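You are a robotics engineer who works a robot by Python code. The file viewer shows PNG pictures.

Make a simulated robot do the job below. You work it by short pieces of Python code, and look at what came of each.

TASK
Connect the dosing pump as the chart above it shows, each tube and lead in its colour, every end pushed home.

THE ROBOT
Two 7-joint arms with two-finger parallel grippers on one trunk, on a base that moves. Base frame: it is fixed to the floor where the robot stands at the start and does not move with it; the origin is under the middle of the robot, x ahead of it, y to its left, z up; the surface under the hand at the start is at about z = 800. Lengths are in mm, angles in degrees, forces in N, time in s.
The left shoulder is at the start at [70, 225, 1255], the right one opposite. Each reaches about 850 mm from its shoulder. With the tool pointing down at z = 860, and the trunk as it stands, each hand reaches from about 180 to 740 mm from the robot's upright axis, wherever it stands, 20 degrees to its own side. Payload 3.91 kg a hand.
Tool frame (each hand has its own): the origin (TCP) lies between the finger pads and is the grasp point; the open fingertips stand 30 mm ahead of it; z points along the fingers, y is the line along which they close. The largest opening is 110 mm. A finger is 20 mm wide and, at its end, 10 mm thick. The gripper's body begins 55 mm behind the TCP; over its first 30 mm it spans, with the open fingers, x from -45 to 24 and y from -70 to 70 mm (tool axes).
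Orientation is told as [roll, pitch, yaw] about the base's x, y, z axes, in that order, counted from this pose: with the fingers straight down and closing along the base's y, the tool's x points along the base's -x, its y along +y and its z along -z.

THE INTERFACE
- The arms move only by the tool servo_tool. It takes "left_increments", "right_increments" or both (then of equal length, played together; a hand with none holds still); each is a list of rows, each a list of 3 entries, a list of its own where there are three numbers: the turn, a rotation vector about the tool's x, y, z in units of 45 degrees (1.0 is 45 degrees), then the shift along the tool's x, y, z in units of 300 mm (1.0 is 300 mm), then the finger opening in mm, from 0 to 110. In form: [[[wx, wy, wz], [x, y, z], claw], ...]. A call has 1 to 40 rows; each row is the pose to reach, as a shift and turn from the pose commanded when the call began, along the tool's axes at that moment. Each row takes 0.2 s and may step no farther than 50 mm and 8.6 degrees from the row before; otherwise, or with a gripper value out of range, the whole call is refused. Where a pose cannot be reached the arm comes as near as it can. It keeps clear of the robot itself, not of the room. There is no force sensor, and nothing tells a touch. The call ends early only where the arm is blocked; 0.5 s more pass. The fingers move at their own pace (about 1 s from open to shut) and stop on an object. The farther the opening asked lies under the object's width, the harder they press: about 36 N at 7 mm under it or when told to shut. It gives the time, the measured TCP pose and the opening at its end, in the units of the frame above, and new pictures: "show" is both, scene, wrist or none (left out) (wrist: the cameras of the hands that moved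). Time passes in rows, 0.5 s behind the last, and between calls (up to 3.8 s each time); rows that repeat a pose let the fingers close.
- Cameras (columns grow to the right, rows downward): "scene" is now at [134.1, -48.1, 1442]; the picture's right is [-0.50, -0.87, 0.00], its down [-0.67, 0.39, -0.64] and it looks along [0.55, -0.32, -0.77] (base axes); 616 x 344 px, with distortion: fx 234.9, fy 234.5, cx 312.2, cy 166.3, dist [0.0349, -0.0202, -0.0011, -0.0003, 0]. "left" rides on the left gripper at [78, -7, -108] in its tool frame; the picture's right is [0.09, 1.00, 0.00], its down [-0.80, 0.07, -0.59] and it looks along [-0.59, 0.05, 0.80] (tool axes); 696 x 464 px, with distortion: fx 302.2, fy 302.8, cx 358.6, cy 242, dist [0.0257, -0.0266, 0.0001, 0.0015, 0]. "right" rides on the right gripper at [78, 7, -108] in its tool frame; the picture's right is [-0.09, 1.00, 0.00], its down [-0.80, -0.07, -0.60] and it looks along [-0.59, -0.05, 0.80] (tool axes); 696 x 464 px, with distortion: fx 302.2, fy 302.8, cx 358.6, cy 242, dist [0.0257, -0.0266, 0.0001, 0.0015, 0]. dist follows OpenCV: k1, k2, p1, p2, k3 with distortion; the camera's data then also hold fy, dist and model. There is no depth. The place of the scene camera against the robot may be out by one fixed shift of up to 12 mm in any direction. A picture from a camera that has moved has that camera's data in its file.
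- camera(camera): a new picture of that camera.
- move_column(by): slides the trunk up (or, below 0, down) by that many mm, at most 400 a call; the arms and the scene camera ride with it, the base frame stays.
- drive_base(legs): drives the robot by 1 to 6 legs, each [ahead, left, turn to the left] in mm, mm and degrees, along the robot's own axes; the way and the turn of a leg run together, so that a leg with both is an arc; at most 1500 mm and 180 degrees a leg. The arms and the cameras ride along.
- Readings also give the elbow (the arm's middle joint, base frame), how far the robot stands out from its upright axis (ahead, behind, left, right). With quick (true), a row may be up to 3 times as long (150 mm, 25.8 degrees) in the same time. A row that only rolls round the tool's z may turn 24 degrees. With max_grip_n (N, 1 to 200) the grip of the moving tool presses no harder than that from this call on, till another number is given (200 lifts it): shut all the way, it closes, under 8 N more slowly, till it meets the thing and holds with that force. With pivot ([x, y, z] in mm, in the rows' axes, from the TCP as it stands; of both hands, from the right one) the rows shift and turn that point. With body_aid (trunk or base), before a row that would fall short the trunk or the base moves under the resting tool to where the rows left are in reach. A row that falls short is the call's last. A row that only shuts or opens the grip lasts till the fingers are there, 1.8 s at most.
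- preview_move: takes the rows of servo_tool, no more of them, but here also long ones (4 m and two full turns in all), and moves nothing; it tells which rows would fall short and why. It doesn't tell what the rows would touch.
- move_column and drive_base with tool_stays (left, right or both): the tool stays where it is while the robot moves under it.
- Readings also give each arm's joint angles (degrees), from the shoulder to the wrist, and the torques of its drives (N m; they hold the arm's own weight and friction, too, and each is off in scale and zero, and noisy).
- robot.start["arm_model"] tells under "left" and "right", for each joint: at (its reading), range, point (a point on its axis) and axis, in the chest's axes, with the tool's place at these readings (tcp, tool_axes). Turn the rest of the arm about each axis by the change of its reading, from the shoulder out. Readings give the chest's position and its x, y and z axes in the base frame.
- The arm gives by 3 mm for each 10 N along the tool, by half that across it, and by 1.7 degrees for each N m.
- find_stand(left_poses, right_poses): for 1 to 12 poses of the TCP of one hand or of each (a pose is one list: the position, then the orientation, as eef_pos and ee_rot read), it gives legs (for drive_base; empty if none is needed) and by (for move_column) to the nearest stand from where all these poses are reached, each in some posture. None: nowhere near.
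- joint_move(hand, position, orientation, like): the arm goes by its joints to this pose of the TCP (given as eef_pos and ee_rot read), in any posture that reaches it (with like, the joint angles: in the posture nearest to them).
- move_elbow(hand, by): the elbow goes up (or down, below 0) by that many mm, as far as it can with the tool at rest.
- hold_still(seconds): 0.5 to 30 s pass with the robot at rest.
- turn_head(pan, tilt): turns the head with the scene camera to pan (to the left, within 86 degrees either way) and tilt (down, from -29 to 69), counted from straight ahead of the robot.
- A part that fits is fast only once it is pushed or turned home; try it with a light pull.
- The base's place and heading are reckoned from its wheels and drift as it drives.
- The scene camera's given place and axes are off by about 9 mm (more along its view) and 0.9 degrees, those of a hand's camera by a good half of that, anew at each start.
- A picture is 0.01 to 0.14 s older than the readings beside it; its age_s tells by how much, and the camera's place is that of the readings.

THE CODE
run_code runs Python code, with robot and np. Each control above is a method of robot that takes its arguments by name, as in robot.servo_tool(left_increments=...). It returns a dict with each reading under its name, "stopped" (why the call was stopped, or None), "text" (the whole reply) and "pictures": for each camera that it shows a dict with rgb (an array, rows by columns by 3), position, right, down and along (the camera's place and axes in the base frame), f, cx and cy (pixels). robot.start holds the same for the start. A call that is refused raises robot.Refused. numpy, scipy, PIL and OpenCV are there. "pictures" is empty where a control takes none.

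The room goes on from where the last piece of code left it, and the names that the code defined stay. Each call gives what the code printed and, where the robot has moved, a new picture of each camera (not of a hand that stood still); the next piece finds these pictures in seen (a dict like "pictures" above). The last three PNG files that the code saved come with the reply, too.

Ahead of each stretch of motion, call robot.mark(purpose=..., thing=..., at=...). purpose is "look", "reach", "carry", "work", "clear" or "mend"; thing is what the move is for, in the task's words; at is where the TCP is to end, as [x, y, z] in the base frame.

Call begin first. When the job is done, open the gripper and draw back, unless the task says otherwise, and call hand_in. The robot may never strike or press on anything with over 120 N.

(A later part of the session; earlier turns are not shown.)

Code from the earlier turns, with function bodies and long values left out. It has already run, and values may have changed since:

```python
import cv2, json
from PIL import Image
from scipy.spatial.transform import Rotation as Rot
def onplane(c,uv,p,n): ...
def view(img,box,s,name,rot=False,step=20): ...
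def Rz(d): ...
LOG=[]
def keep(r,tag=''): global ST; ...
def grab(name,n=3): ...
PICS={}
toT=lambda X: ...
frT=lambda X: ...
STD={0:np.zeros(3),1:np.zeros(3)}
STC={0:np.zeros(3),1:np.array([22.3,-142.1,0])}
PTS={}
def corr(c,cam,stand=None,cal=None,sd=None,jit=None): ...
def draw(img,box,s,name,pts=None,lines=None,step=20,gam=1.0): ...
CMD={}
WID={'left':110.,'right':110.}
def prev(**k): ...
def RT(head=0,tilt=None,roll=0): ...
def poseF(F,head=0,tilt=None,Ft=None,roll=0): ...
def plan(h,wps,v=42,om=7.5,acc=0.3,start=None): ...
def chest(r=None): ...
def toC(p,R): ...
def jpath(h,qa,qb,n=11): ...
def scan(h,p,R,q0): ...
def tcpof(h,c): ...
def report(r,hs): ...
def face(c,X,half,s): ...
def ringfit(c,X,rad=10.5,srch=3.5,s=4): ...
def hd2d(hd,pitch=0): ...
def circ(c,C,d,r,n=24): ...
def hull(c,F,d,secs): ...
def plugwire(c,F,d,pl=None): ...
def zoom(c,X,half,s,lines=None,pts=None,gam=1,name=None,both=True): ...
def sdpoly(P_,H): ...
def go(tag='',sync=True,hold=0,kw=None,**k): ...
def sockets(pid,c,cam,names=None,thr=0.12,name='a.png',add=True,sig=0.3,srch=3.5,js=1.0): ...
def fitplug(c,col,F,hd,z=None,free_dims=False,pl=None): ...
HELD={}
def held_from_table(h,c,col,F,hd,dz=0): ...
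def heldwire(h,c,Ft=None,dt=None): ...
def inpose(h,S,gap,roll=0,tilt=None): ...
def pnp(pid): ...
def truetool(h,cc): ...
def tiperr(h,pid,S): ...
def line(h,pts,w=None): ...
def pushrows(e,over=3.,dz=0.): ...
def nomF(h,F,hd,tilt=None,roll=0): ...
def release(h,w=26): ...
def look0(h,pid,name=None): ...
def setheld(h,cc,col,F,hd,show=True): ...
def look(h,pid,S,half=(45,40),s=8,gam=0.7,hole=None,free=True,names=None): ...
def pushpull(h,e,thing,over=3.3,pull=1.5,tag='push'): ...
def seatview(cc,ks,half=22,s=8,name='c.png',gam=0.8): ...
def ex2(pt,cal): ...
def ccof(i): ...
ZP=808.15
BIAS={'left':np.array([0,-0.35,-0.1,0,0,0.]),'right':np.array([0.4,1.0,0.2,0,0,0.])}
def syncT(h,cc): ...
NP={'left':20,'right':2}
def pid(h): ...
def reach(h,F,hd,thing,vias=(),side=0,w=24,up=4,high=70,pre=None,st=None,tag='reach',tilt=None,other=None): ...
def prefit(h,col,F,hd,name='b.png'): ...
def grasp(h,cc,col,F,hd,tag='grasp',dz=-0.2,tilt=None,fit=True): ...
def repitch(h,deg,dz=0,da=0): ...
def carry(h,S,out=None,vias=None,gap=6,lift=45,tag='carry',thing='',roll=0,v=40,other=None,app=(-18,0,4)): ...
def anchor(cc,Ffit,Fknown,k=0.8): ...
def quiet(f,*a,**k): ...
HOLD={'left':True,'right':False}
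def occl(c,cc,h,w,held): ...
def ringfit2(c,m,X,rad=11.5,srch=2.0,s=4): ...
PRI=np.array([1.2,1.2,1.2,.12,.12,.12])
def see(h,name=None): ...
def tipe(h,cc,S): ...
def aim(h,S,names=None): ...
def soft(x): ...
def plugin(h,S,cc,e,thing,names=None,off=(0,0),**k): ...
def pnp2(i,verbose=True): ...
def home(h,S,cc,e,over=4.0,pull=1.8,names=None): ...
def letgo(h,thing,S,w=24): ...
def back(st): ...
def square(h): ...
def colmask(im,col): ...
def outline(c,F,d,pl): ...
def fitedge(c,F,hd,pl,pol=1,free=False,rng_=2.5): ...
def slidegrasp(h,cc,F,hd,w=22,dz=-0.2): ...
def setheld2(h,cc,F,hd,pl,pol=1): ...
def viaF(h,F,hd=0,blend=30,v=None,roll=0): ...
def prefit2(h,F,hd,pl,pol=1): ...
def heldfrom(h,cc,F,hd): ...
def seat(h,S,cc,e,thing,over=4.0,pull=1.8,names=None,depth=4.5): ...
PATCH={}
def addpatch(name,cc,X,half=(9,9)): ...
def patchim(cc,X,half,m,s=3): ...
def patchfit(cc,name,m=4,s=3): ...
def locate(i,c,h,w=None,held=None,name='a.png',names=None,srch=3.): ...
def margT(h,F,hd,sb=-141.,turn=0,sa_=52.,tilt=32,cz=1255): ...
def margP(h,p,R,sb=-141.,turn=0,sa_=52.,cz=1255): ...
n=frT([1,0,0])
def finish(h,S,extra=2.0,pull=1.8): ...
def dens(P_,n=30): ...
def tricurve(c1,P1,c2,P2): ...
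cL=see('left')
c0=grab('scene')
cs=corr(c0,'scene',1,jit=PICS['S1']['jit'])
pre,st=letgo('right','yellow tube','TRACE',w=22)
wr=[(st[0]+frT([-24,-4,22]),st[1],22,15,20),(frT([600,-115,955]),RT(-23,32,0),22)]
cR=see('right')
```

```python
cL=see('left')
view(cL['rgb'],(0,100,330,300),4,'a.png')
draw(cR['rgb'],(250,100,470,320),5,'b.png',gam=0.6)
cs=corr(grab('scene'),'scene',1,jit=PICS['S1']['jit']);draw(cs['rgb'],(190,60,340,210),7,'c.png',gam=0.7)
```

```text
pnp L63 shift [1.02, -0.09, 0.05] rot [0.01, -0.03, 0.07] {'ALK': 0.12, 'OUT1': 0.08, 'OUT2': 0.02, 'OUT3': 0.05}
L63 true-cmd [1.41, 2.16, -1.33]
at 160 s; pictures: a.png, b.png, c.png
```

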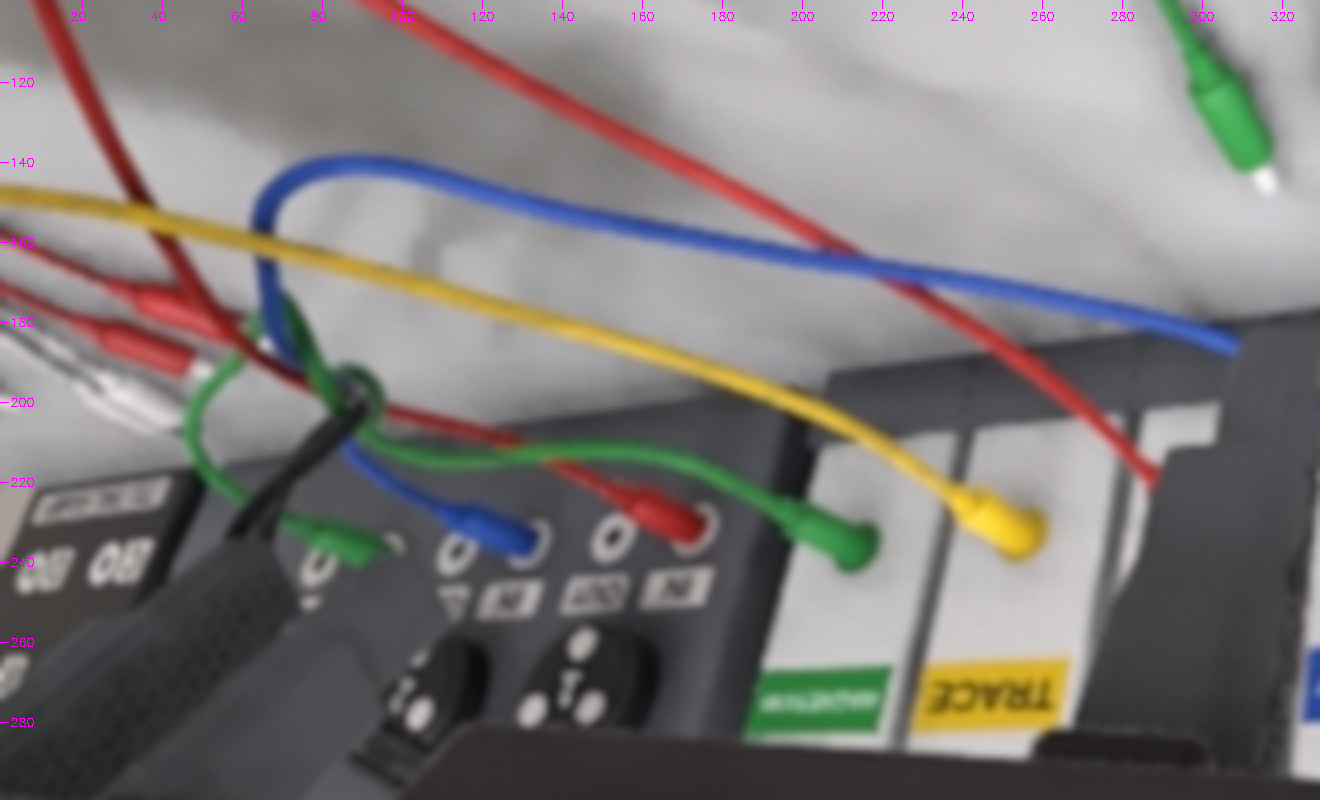

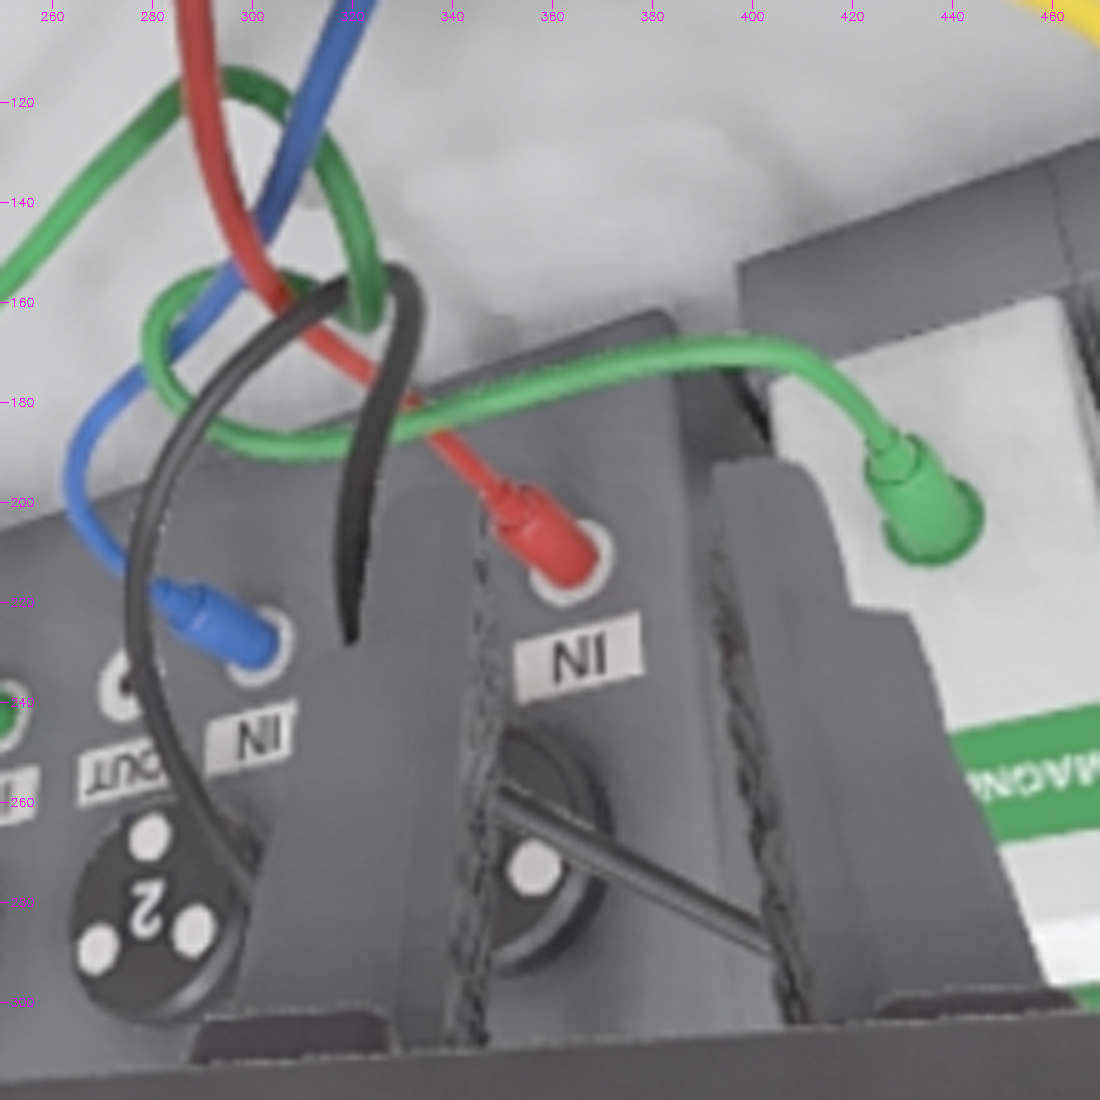

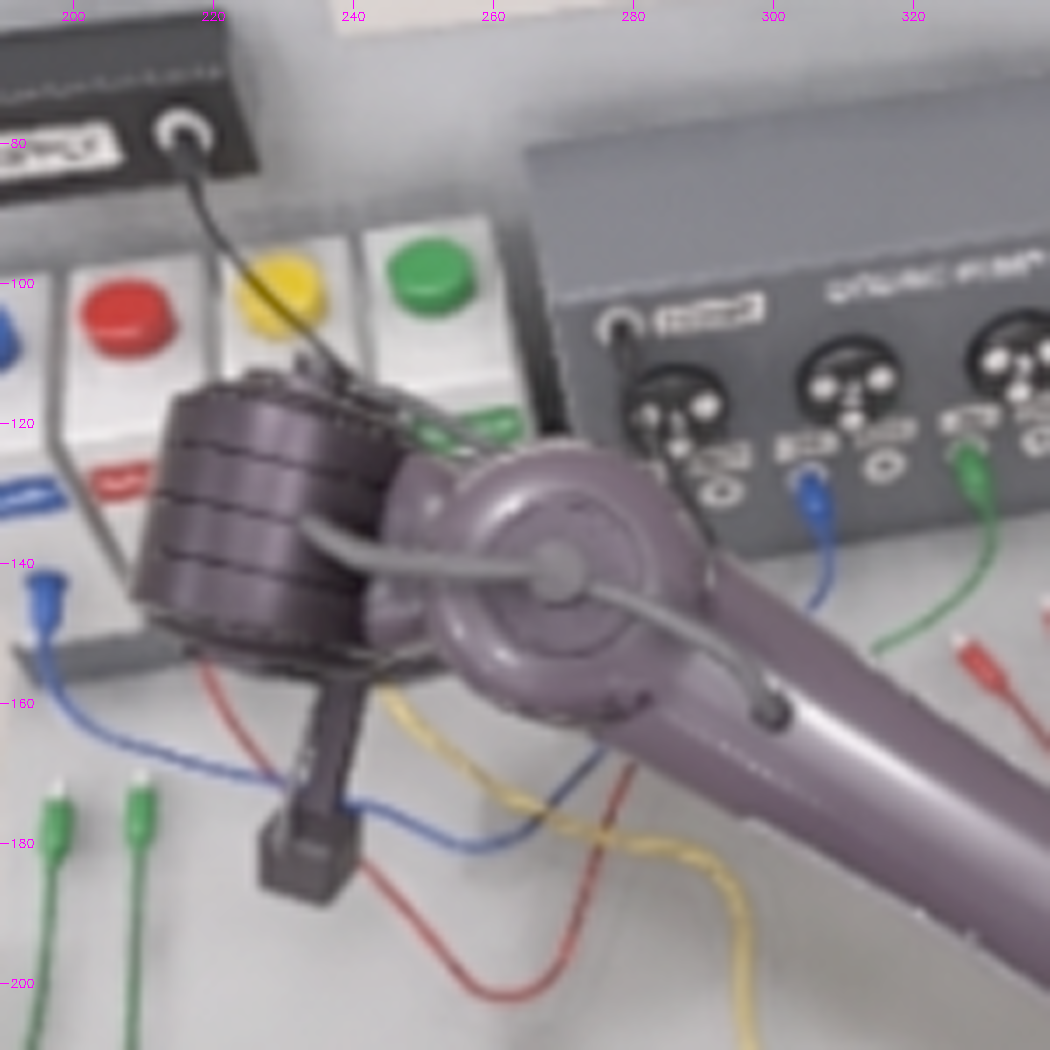

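```python
syncT('right',cR)
wr=[(frT([596,-62,962]),RT(-15,32,0),22,0,22)]
robot.mark(purpose="mend",thing="free the black lead from the finger",at=wr[-1][0].tolist())
r=go('mend',sync=False,right=plan('right',wr))
cR=see('right');cL=see('left')
view(cL['rgb'],(0,100,330,300),4,'a.png')
```

```text
mend rows 4
stopped None t 161.4 chest z 1255.2
right tcpT [595.5 -63.5 962. ] act-cmd [-0.54, -1.5, -0.05] rot [-0.15, 0.14, -0.16] read-cam [ 0.3  1.2 -0.9] w 22.2 q [38, -4, -50, 84, -21, -98, 84]
  | right joints allow a turn about the tool's z of: [170.0, -70.0]
pnp R36 shift [0.37, 1.98, 0.4] rot [-0.01, -0.06, 0.01] {'ALK': 0.25, 'CALC': 0.19, 'TRACE': 0.26, 'IN1': 0.28, 'OUT1': 0.07, 'OUT2': 0.05, 'OUT3': 0.06, 'IN4': 0.08, 'OUT4': 0.08, 'SENSOR': 0.48, 'A': 0.09, 'B': 0.09, 'C': 0.05, 'D': 0.03, 'FLOAT': 0.1}
R36 true-cmd [-0.11, 0.51, 0.49]
pnp L64 shift [1.06, 0.16, 0.14] rot [0.02, -0.03, 0.05] {'ALK': 0.11, 'MAG': 0.48, 'OUT1': 0.1, 'OUT2': 0.03}
L64 true-cmd [1.45, 2.32, -1.28]
at 161 s; pictures: scene, right, a.png
```

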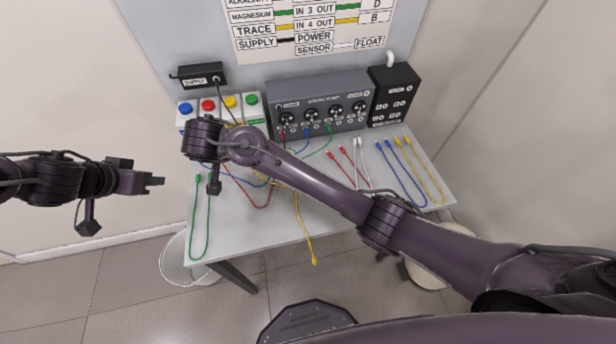

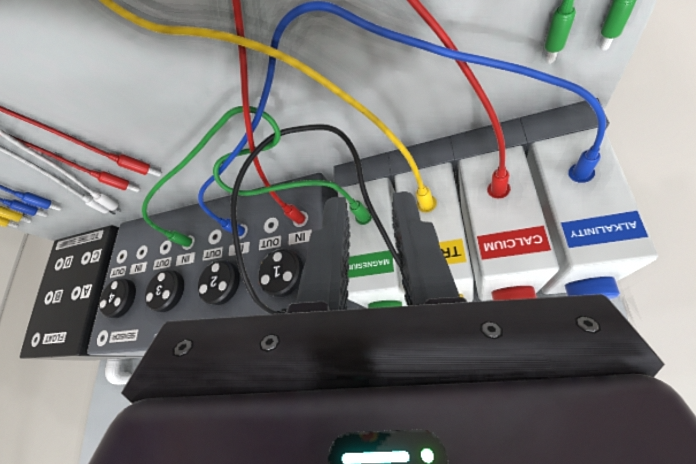

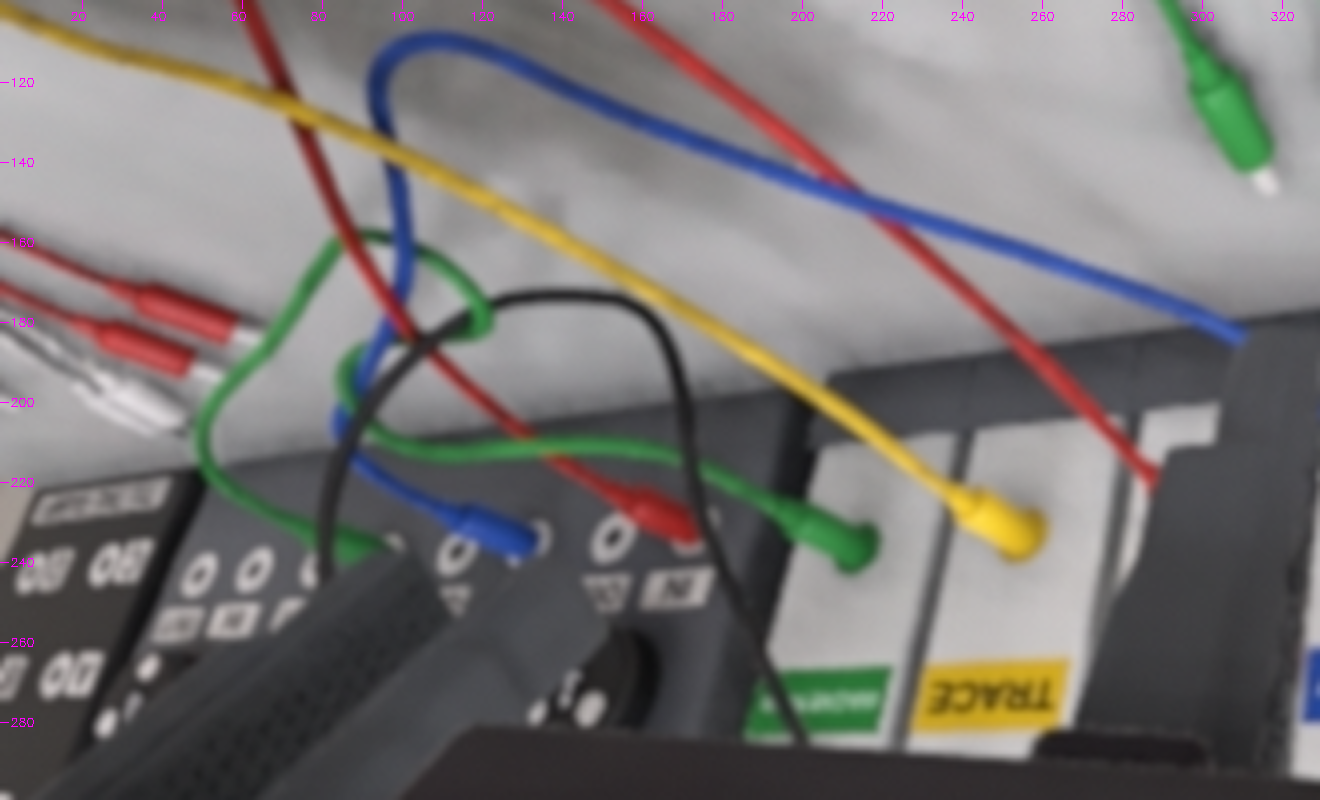

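```python
print(PRI,[k for k in ST.keys()])
old={h:(CMD[h][0].copy(),CMD[h][1].copy()) for h in CMD};h0=ST['robot x, y, heading'][2]
robot.mark(purpose="reach",thing="green tube on the left",at=poseF([664,64,ZP],-3)[0].tolist())
r=keep(robot.drive_base(legs=[[0,0,20]]),'drive2');print(r['stopped'],r['robot x, y, heading'],h0)
```

```text
[1.2 1.2 1.2 0.1 0.1 0.1] ['stopped', 'text', 'time_s', 'left_eef_pos', 'left_ee_rot', 'left_width', 'left_joint angles', 'left_joint torques', 'left_elbow', 'right_eef_pos', 'right_ee_rot', 'right_width', 'right_joint angles', 'right_joint torques', 'right_elbow', "right joints allow a turn about the tool's z of", 'trunk travel left (down, up)', 'robot x, y, heading', 'stands out', 'chest position', 'chest axes', 'head pan, tilt', 'pictures']
None [24.3, -142.5, 10.0] -10.0
at 163 s; pictures: scene, right, left
```

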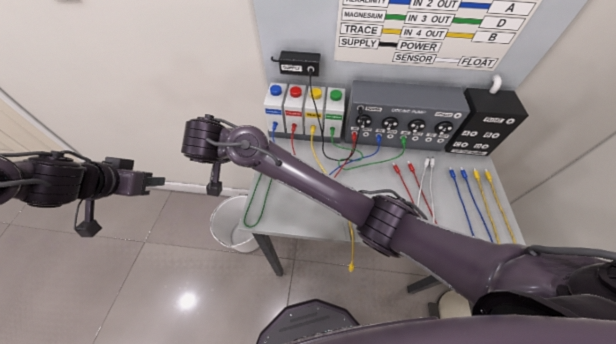

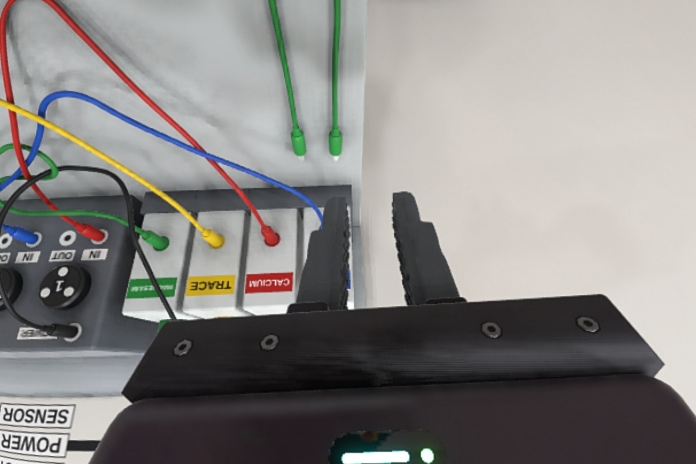

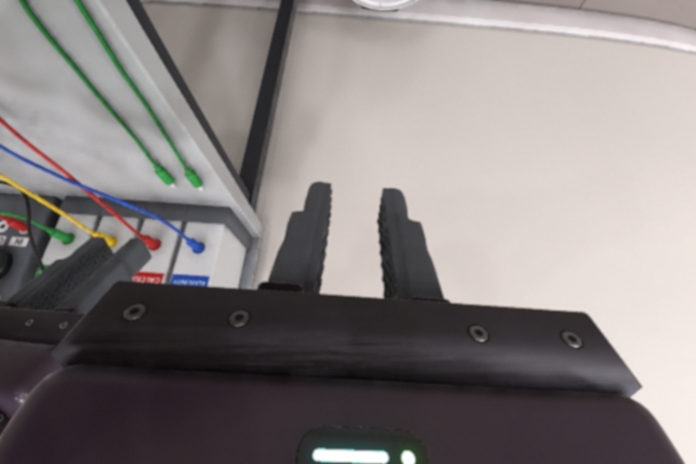

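```python
print(list(PATCH))
STD[2]=np.zeros(3);STC[2]=np.array([24.3,-142.5,0.]);STAND=2
c=grab('right');c2=corr(c,'right',2,jit=BIAS['right'])
a_=face(cR,frT([742,-80,900]),130,3);b_=face(c2,frT([742,-80,900]),130,3)
Image.fromarray(np.hstack([a_,b_])).save('a.png')
```

```text
['lab1', 'lab2']
at 163 s; pictures: a.png
```

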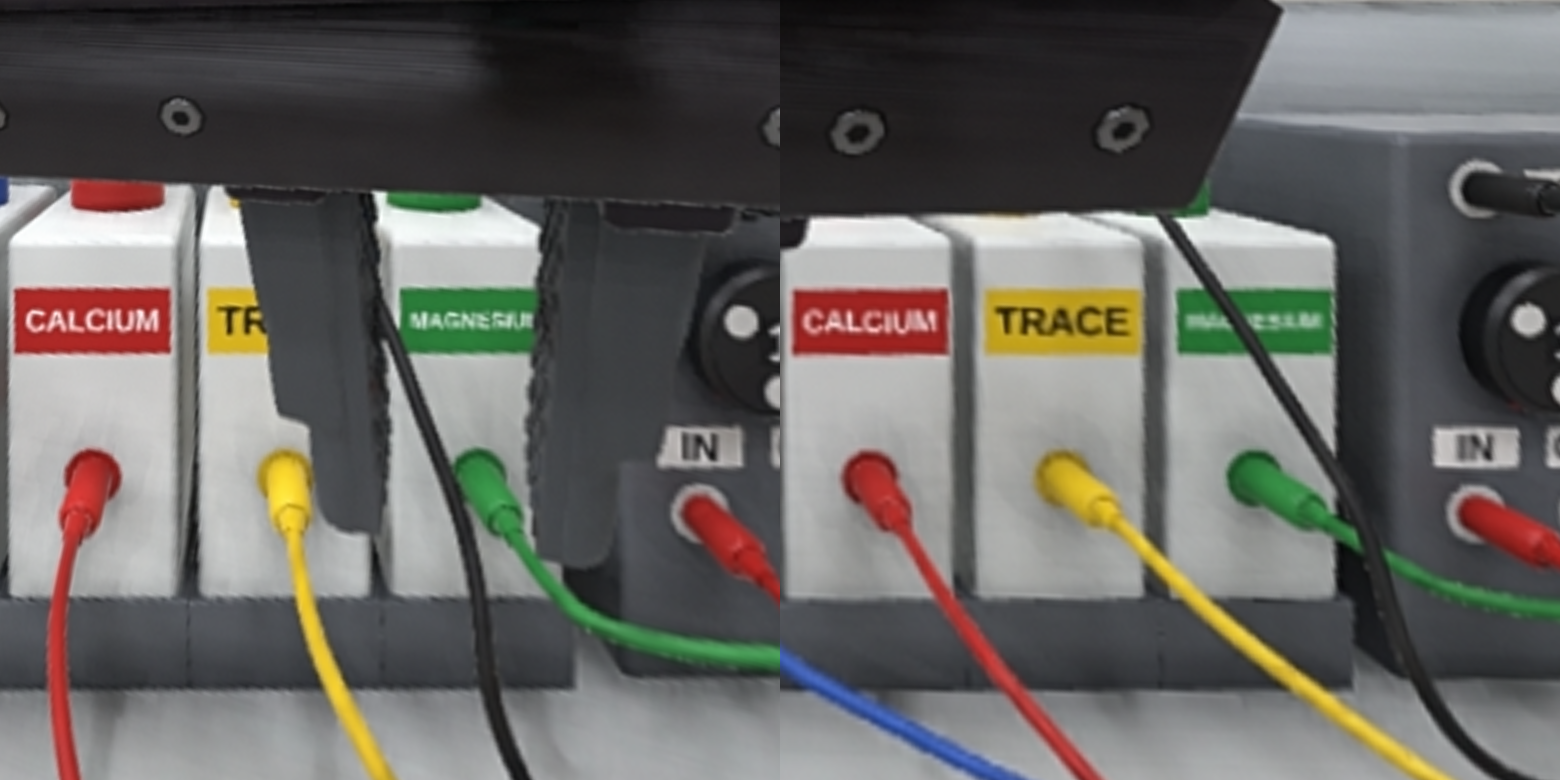

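```python
addpatch('labC',cR,PTS['CALC']+[0,0,52],(22,13));addpatch('labA',cR,PTS['ALK']+[0,0,52],(22,13));USEP={'labC','labA'}
def resync(h,oldR,dth):
    i=pid(h);cc=locate(i,grab(h),h,name=None);p,R=truetool(h,cc)
    Rn=Rz(dth)@oldR;print(h,'true',toT(p),'rot diff',np.round(Rot.from_matrix(R@Rn.T).as_rotvec(degrees=True),2).tolist())
    CMD[h]=(p,Rn);return cc
cR2=resync('right',old['right'][1],20.0);cL2=resync('left',old['left'][1],20.0)
for c_ in(cR2,cL2,cR,cL):
    print(fitplug(c_,'green',[664,64,ZP],-3)[:3],fitplug(c_,'green',[666,100,ZP],-3)[:3])
print('blue');tricurve(cR2,[(320,215),(305,198),(280,185),(250,174),(210,156),(160,133)],cL,[(310,183),(260,167),(215,153),(150,127),(110,110)])
tricurve(cR2,[(320,215),(305,198),(280,185),(250,174),(210,156)],cR,[(593,148),(604,115),(598,98),(575,85),(520,72),(460,53),(390,28)])
```

```text
pnp R37 shift [-0.17, 0.51, 1.17] rot [0.03, -0.08, -0.06] {'OUT1': 0.18, 'IN2': 0.27, 'OUT2': 0.04, 'POWER': 0.11}
pnp R37 shift [-0.4, 1.1, 1.57] rot [0.07, -0.1, -0.1] {'OUT1': 0.15, 'IN2': 0.26, 'OUT2': 0.11, 'POWER': 0.25, 'labC': 0.04}
right true [536.3 121.4 962.7] rot diff [-0.18, 0.13, -0.24]
pnp L65 shift [-0.21, -0.38, -0.77] rot [0.06, 0.06, -0.03] {'OUT1': 0.12}
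left true [430.4 310.9 963.3] rot diff [-0.48, -0.11, 0.03]
(array([663.8,  64.1, 808.1]), -3.0, 0.053) (array([665.6, 100. , 808.1]), -3.1, 0.06)
(array([663.3,  64. , 808.1]), -3.6, 0.057) (array([665. ,  99.9, 808.1]), -3.8, 0.059)
(array([664.6,  63.8, 808.1]), -2.5, 0.069) (array([666.2,  99.7, 808.1]), -2.7, 0.046)
(array([664.6,  63.7, 808.1]), -3.1, 0.059) (array([666.5,  99.7, 808.1]), -3.2, 0.061)
blue
(320, 215) -> [626.  89. 901.] miss 11.4 [310. 183.]
(305, 198) -> [659.  71. 866.] miss 0.7 [310. 183.]
(280, 185) -> [618.  58. 877.] miss 0.0 [270. 170.]
(250, 174) -> [615.  34. 868.] miss 0.1 [245. 162.]
(210, 156) -> [587.  16. 871.] miss 0.2 [200. 147.]
(160, 133) -> [576. -15. 860.] miss 0.0 [161. 131.]
(320, 215) -> [691.  82. 868.] miss 0.2 [599. 130.]
(305, 198) -> [658.  71. 866.] miss 0.2 [597.  98.]
(280, 185) -> [644.  51. 860.] miss 0.1 [564.  82.]
(250, 174) -> [631.  28. 856.] miss 0.2 [524.  73.]
(210, 156) -> [615.   0. 849.] miss 0.4 [472.  57.]
at 163 s; pictures: none, as the robot has not moved
```

```python
G4=np.array([664,64,ZP]);G3=np.array([665.8,99.9,ZP]);hd=-3
Fb=G4-toT(hd2d(hd))*42
r=reach('right',Fb,hd,'green tube on the left, inner plug',w=22,up=1.5,high=60)
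cc,F,hd=prefit('right','green',G4,hd)
```

```text
reach rows 8
stopped None t 165.3 chest z 1254.3
right tcpT [593.   64.2 833.8] act-cmd [-0.73, -3.51, -1.15] rot [-0.32, -0.06, -0.06] read-cam [ 0.2  1.9 -0.6] w 22.2 q [37, 5, -58, 71, -13, -81, 89]
  | right joints allow a turn about the tool's z of: [140.0, -360.0]
R38 true-cmd [-0.63, -2.07, 0.16]
plug (array([664.9,  64.5, 808.1]), -2.8, 0.091)
at 165 s; pictures: scene, right, b.png
```

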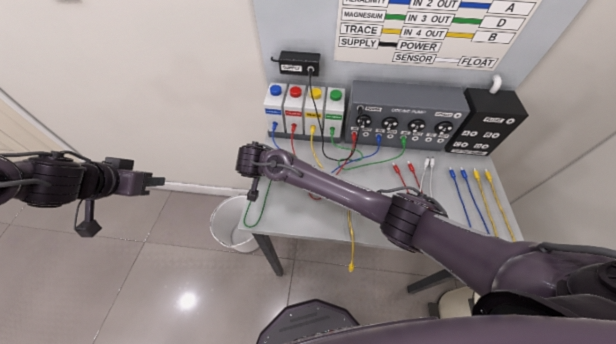

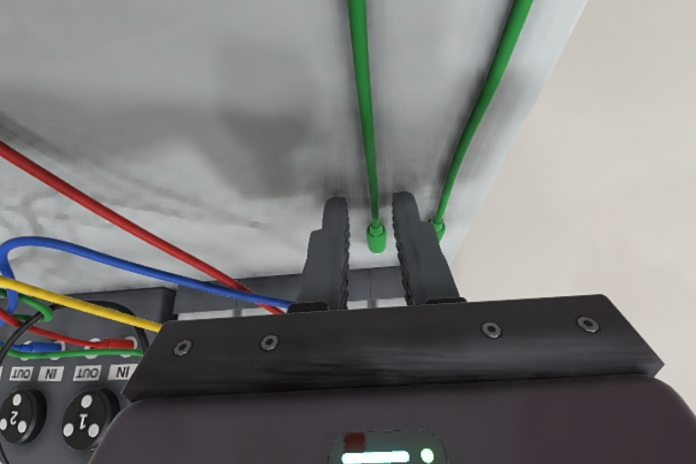

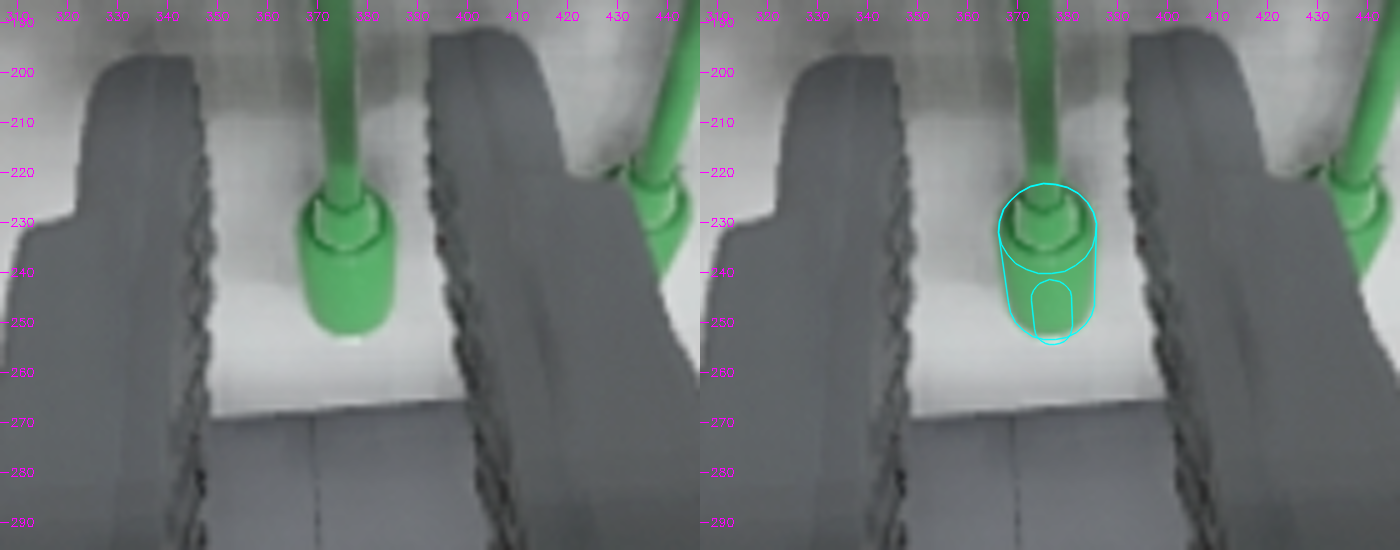

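```python
F=np.array([664.2,64.5,ZP]);hd=-2.8
robot.mark(purpose="reach",thing="green tube on the left, inner plug",at=poseF(F,hd)[0].tolist())
cc=slidegrasp('right',cc,F,hd,w=22)
setheld('right',cc,'green',F,hd);HOLD['right']=True
def cmpgrip(h,ids,box=None):
    box=box or ((345,175,395,240) if h=='right' else (330,170,380,235));tiles=[]
    for i in ids+[h[0].upper()+str(NP[h])]:
        t=draw(PICS[i]['c']['rgb'],box,8,None,step=10,gam=0.8);cv2.putText(t,i,(300,500),0,.8,(255,128,0),2);tiles.append(t)
    Image.fromarray(np.hstack(tiles)).save('a.png')
cmpgrip('right',['R10','R30'])
```

```text
grasp rows 9
stopped None t 167.9 chest z 1254.3
right tcpT [637.2  65.4 831.4] act-cmd [1.38, -0.52, -1.86] rot [-0.24, 0.17, -0.27] read-cam [-0.1  2.2  1.1] w 11.5 q [41, 3, -55, 62, -14, -76, 86]
  | right joints allow a turn about the tool's z of: [120.0, -360.0]
R39 true-cmd [1.48, 0.92, -0.55]
held (array([663.6,  65.1, 808.1]), -3.6, 0.067) Ft [-9.4 -0.2 34.8] dt [-0.849, -0.009, 0.528]
at 168 s; pictures: scene, right, b.png, a.png
```

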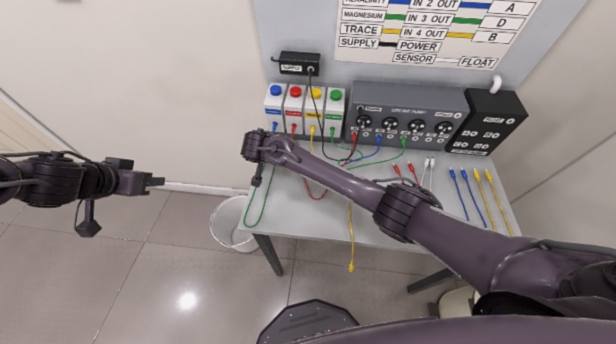

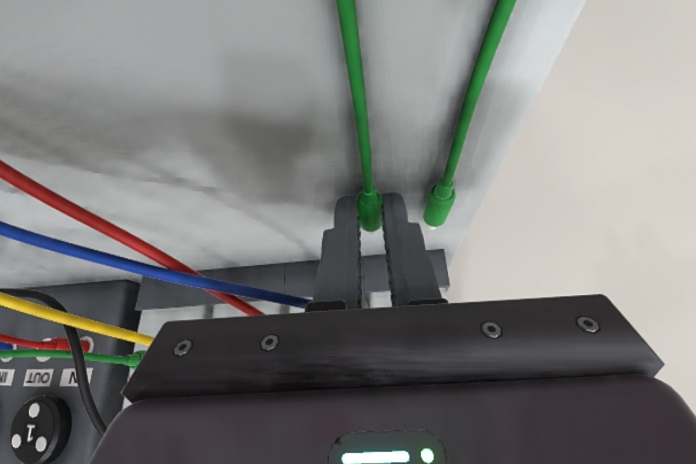

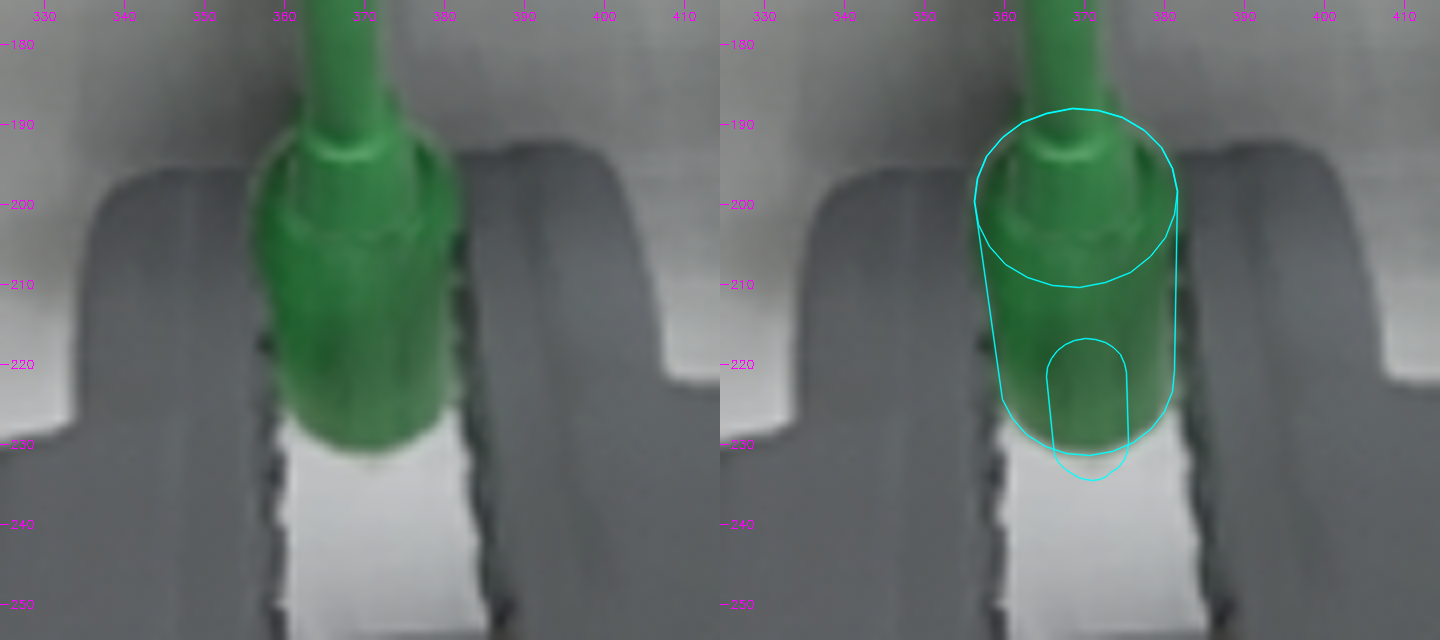

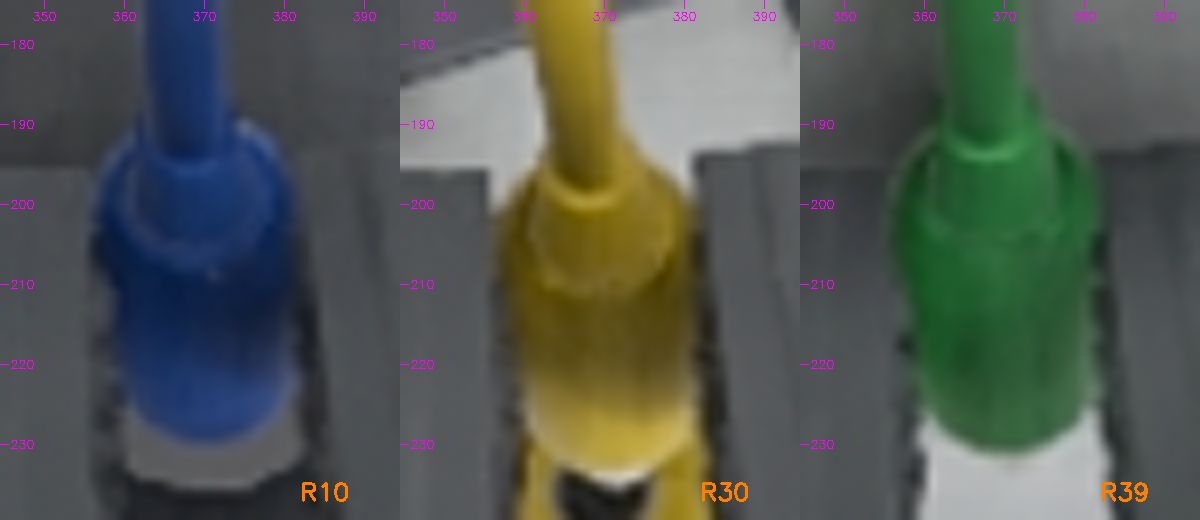

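```python
d=np.array([-0.845,0,0.535]);HELD['right']=(np.array([-9.7,0,35.3]),d/np.linalg.norm(d))
syncT('right',cc);p0,R0_=CMD['right']
wr=[(p0+frT([-42,2,12]),R0_,2,14,22),(p0+frT([-50,-2,75]),R0_,2,20,30),viaF('right',[605,-40,905],-8,0,roll=30)]
psr=plan('right',wr)
pg,Rg=poseF(G3-toT(hd2d(-3))*20,-3)
psl=plan('left',[(pg+[0,0,55],Rg,22,0,26)])
psl=[(CMD['left'][0],CMD['left'][1],WID['left'])]*(len(psr)+1-len(psl))+psl
for a_,b_ in zip(psl,psr+psr[-1:]): print(toT(a_[0]),toT(b_[0]),round(np.linalg.norm(a_[0]-b_[0])))
robot.mark(purpose="reach",thing="green tube on the left, outer plug (right hand holds the inner one aside)",at=poseF(G3,-3)[0].tolist())
r=go('aside',sync=False,left=psl,right=psr)
cc,F,hd=prefit('left','green',G3,-3)
```

```text
[436.6 304.  960.8] [628.3  67.2 835.3] 330
[450.  289.  955.4] [609.2  68.1 840.8] 295
[466.5 270.7 948.8] [593.6  67.9 858.4] 256
[482.9 252.4 942.3] [589.9  66.1 887.4] 222
[499.3 234.1 935.7] [585.8  48.7 910.2] 206
[515.7 215.8 929.2] [583.2  21.4 914.9] 206
[532.1 197.5 922.6] [580.5  -5.8 919.3] 209
[548.6 179.2 916. ] [578.4 -28.  923. ] 209
[565.  160.9 909.5] [577.1 -42.2 925.3] 204
[581.4 142.6 902.9] [576.5 -48.4 926.3] 193
[597.8 124.3 896.3] [576.5 -48.4 926.3] 177
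aside rows 13
stopped None t 171.8 chest z 1255.2
left tcpT [619.7 103.3 890.5] act-cmd [2.26, 0.9, 2.02] rot [-0.3, -0.17, -0.06] read-cam [-1.1 -1.7 -0.8] w 22.5 q [56, 23, -66, 78, -53, -40, 93]
right tcpT [575.5 -49.7 924.4] act-cmd [-0.93, -1.25, -1.96] rot [0.0, 0.24, 0.06] read-cam [ 0.1  0.8 -0.6] w 11.5 q [8, 24, -29, 115, -18, -68, 94]
  | left joints allow a turn about the tool's z of: [320.0, -170.0]
  | right joints allow a turn about the tool's z of: [120.0, -360.0]
pnp L66 shift [0.5, -2.02, 0.13] rot [-0.08, -0.01, 0.01] {'ALK': 0.31, 'CALC': 0.55, 'MAG': 0.07}
L66 true-cmd [2.78, -1.17, 2.18]
plug (array([638.4, 104. , 808.1]), -26.1, 0.441)
at 172 s; pictures: scene, right, left, b.png
```

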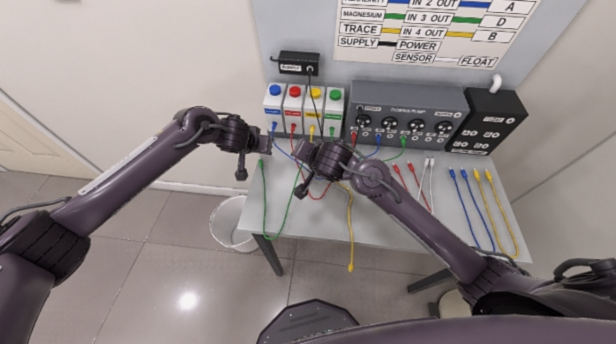

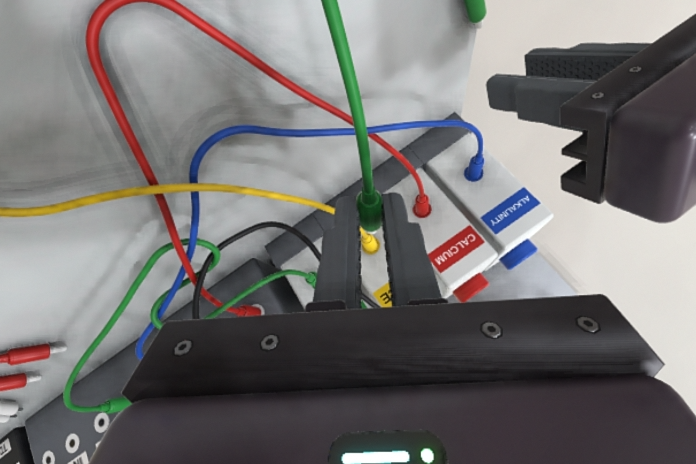

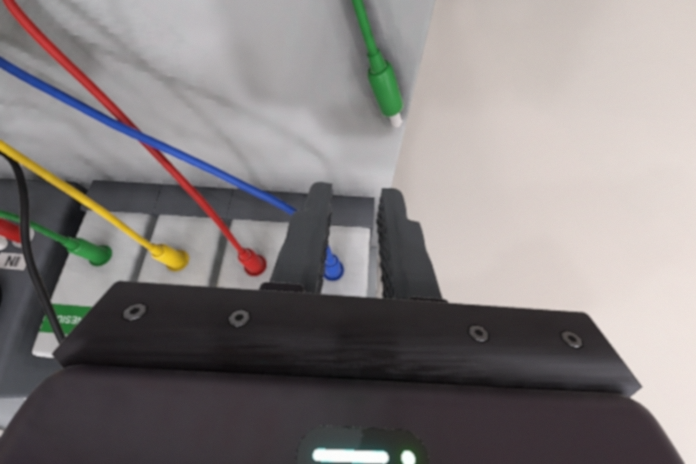

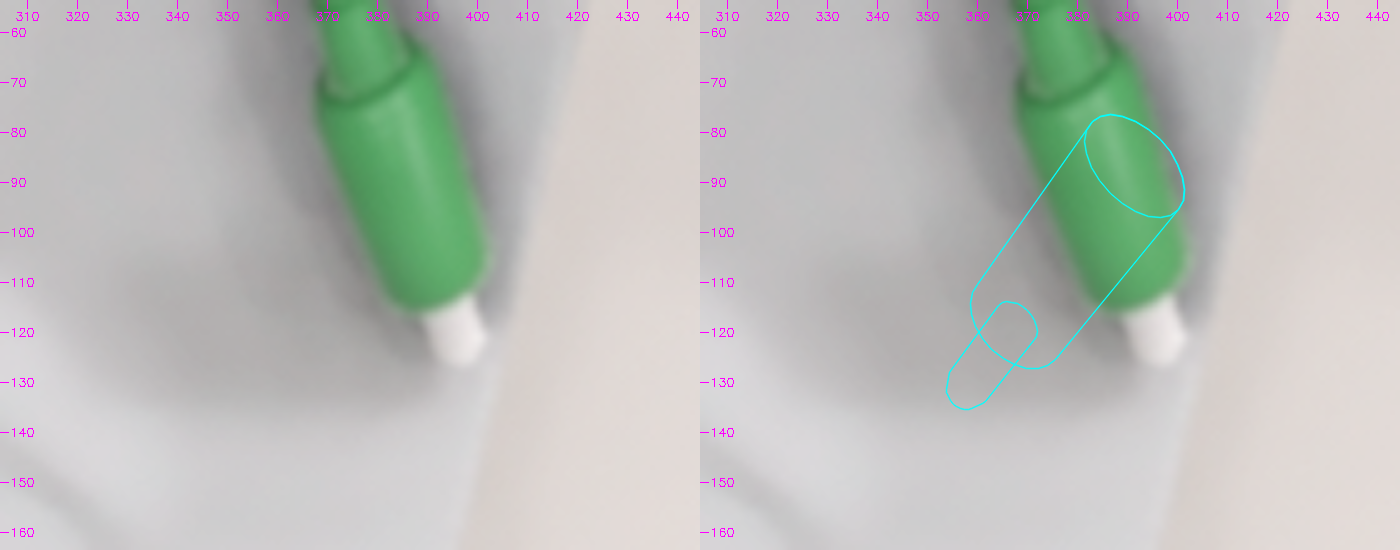

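```python
def guess(cc,uvF,uvR):
    A=toT(onplane(cc,uvF,[0,0,ZP],[0,0,1]));B=toT(onplane(cc,uvR,[0,0,ZP],[0,0,1]));return A,np.degrees(np.arctan2(*(A-B)[[1,0]]))
F,hd=guess(cc,(392,106),(379,68));o=fitplug(cc,'green',F,hd);print(F,hd,o)
F,hd=o[0],o[1];syncT('left',cc);pg,Rg=poseF(F,hd)
robot.mark(purpose="reach",thing="green tube on the left, outer plug",at=pg.tolist())
r=go('reach',sync=False,left=plan('left',[(pg+[0,0,26],Rg,24,10,20),(pg+[0,0,4],Rg,24,0,14)]))
cc,F,hd=prefit('left','green',F,hd)
```

```text
[628.4 116.9 808.1] 22.212563870091717 (array([629.5, 117. , 808.1]), 22.1, 0.069, array([ 6.1, 25. ]))
reach rows 10
stopped None t 174.6 chest z 1253.7
left tcpT [602.7 106.1 837.4] act-cmd [-0.43, -0.18, -0.08] rot [-0.18, -0.37, 0.03] read-cam [-0.8 -1.3  0.1] w 26.2 q [50, 19, -68, 75, -46, -57, 110]
  | left joints allow a turn about the tool's z of: [350.0, -170.0]
L67 true-cmd [-0.37, -0.52, -0.18]
plug (array([629.3, 117.3, 808.1]), 21.6, 0.073)
at 175 s; pictures: scene, left, b.png
```

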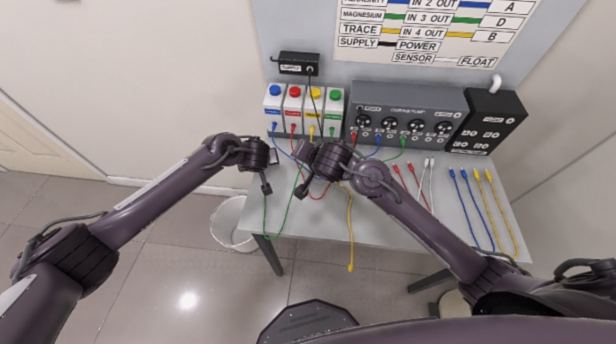

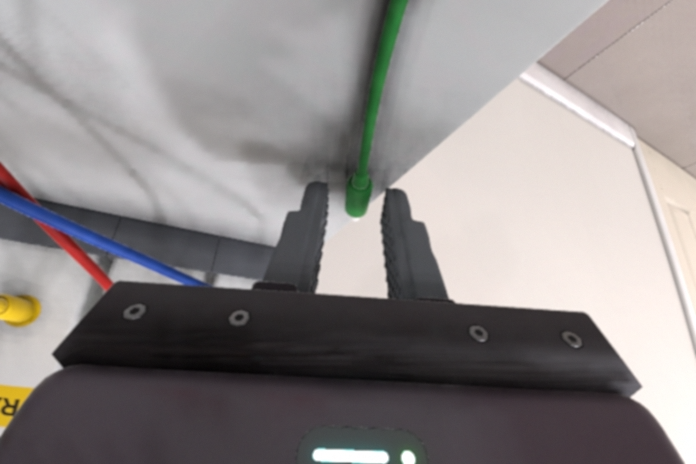

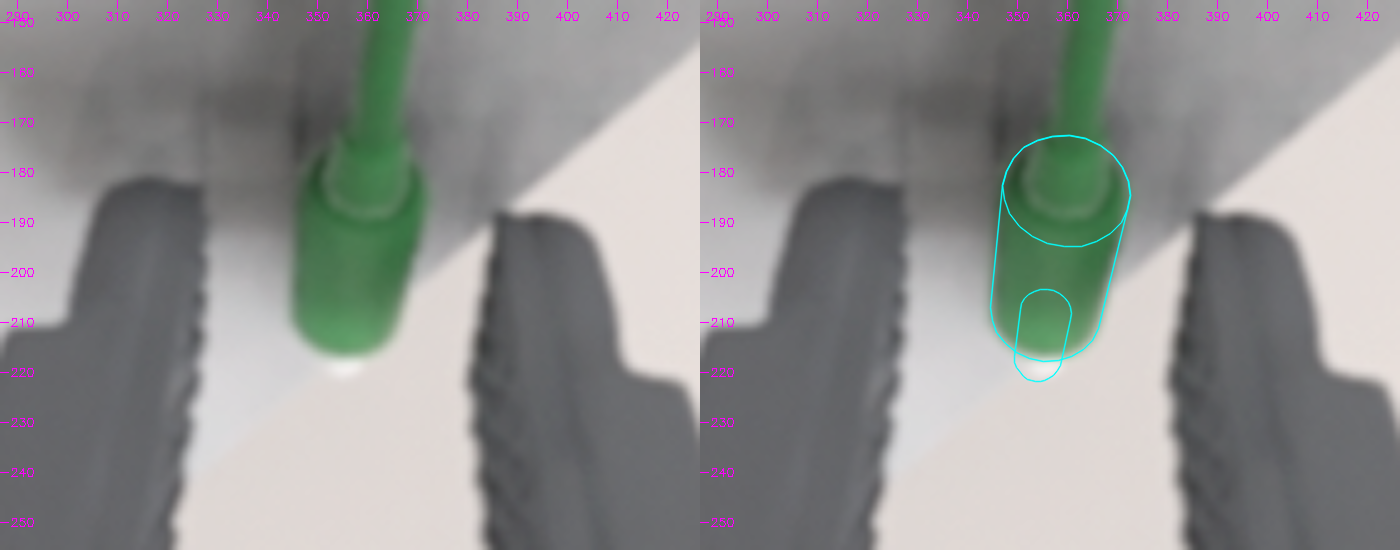

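```python
cc=grasp('left',cc,'green',F,22.0,dz=-0.4);HOLD['left']=True
cmpgrip('left',['L13','L54'])
```

```text
grasp rows 4
stopped None t 176.0 chest z 1253.8
left tcpT [601.5 108.1 833.3] act-cmd [-1.45, 1.47, 0.23] rot [-0.03, -0.16, 0.07] read-cam [-0.3 -1.8 -1. ] w 11.3 q [50, 19, -69, 75, -45, -56, 109]
  | left joints allow a turn about the tool's z of: [350.0, -170.0]
L68 true-cmd [-1.39, 1.12, 0.13]
held (array([628.5, 118.6, 808.1]), 21.8, 0.081) Ft [-11.3  -0.   36.7] dt [-0.847, -0.005, 0.532]
at 176 s; pictures: scene, left, b.png, a.png
```

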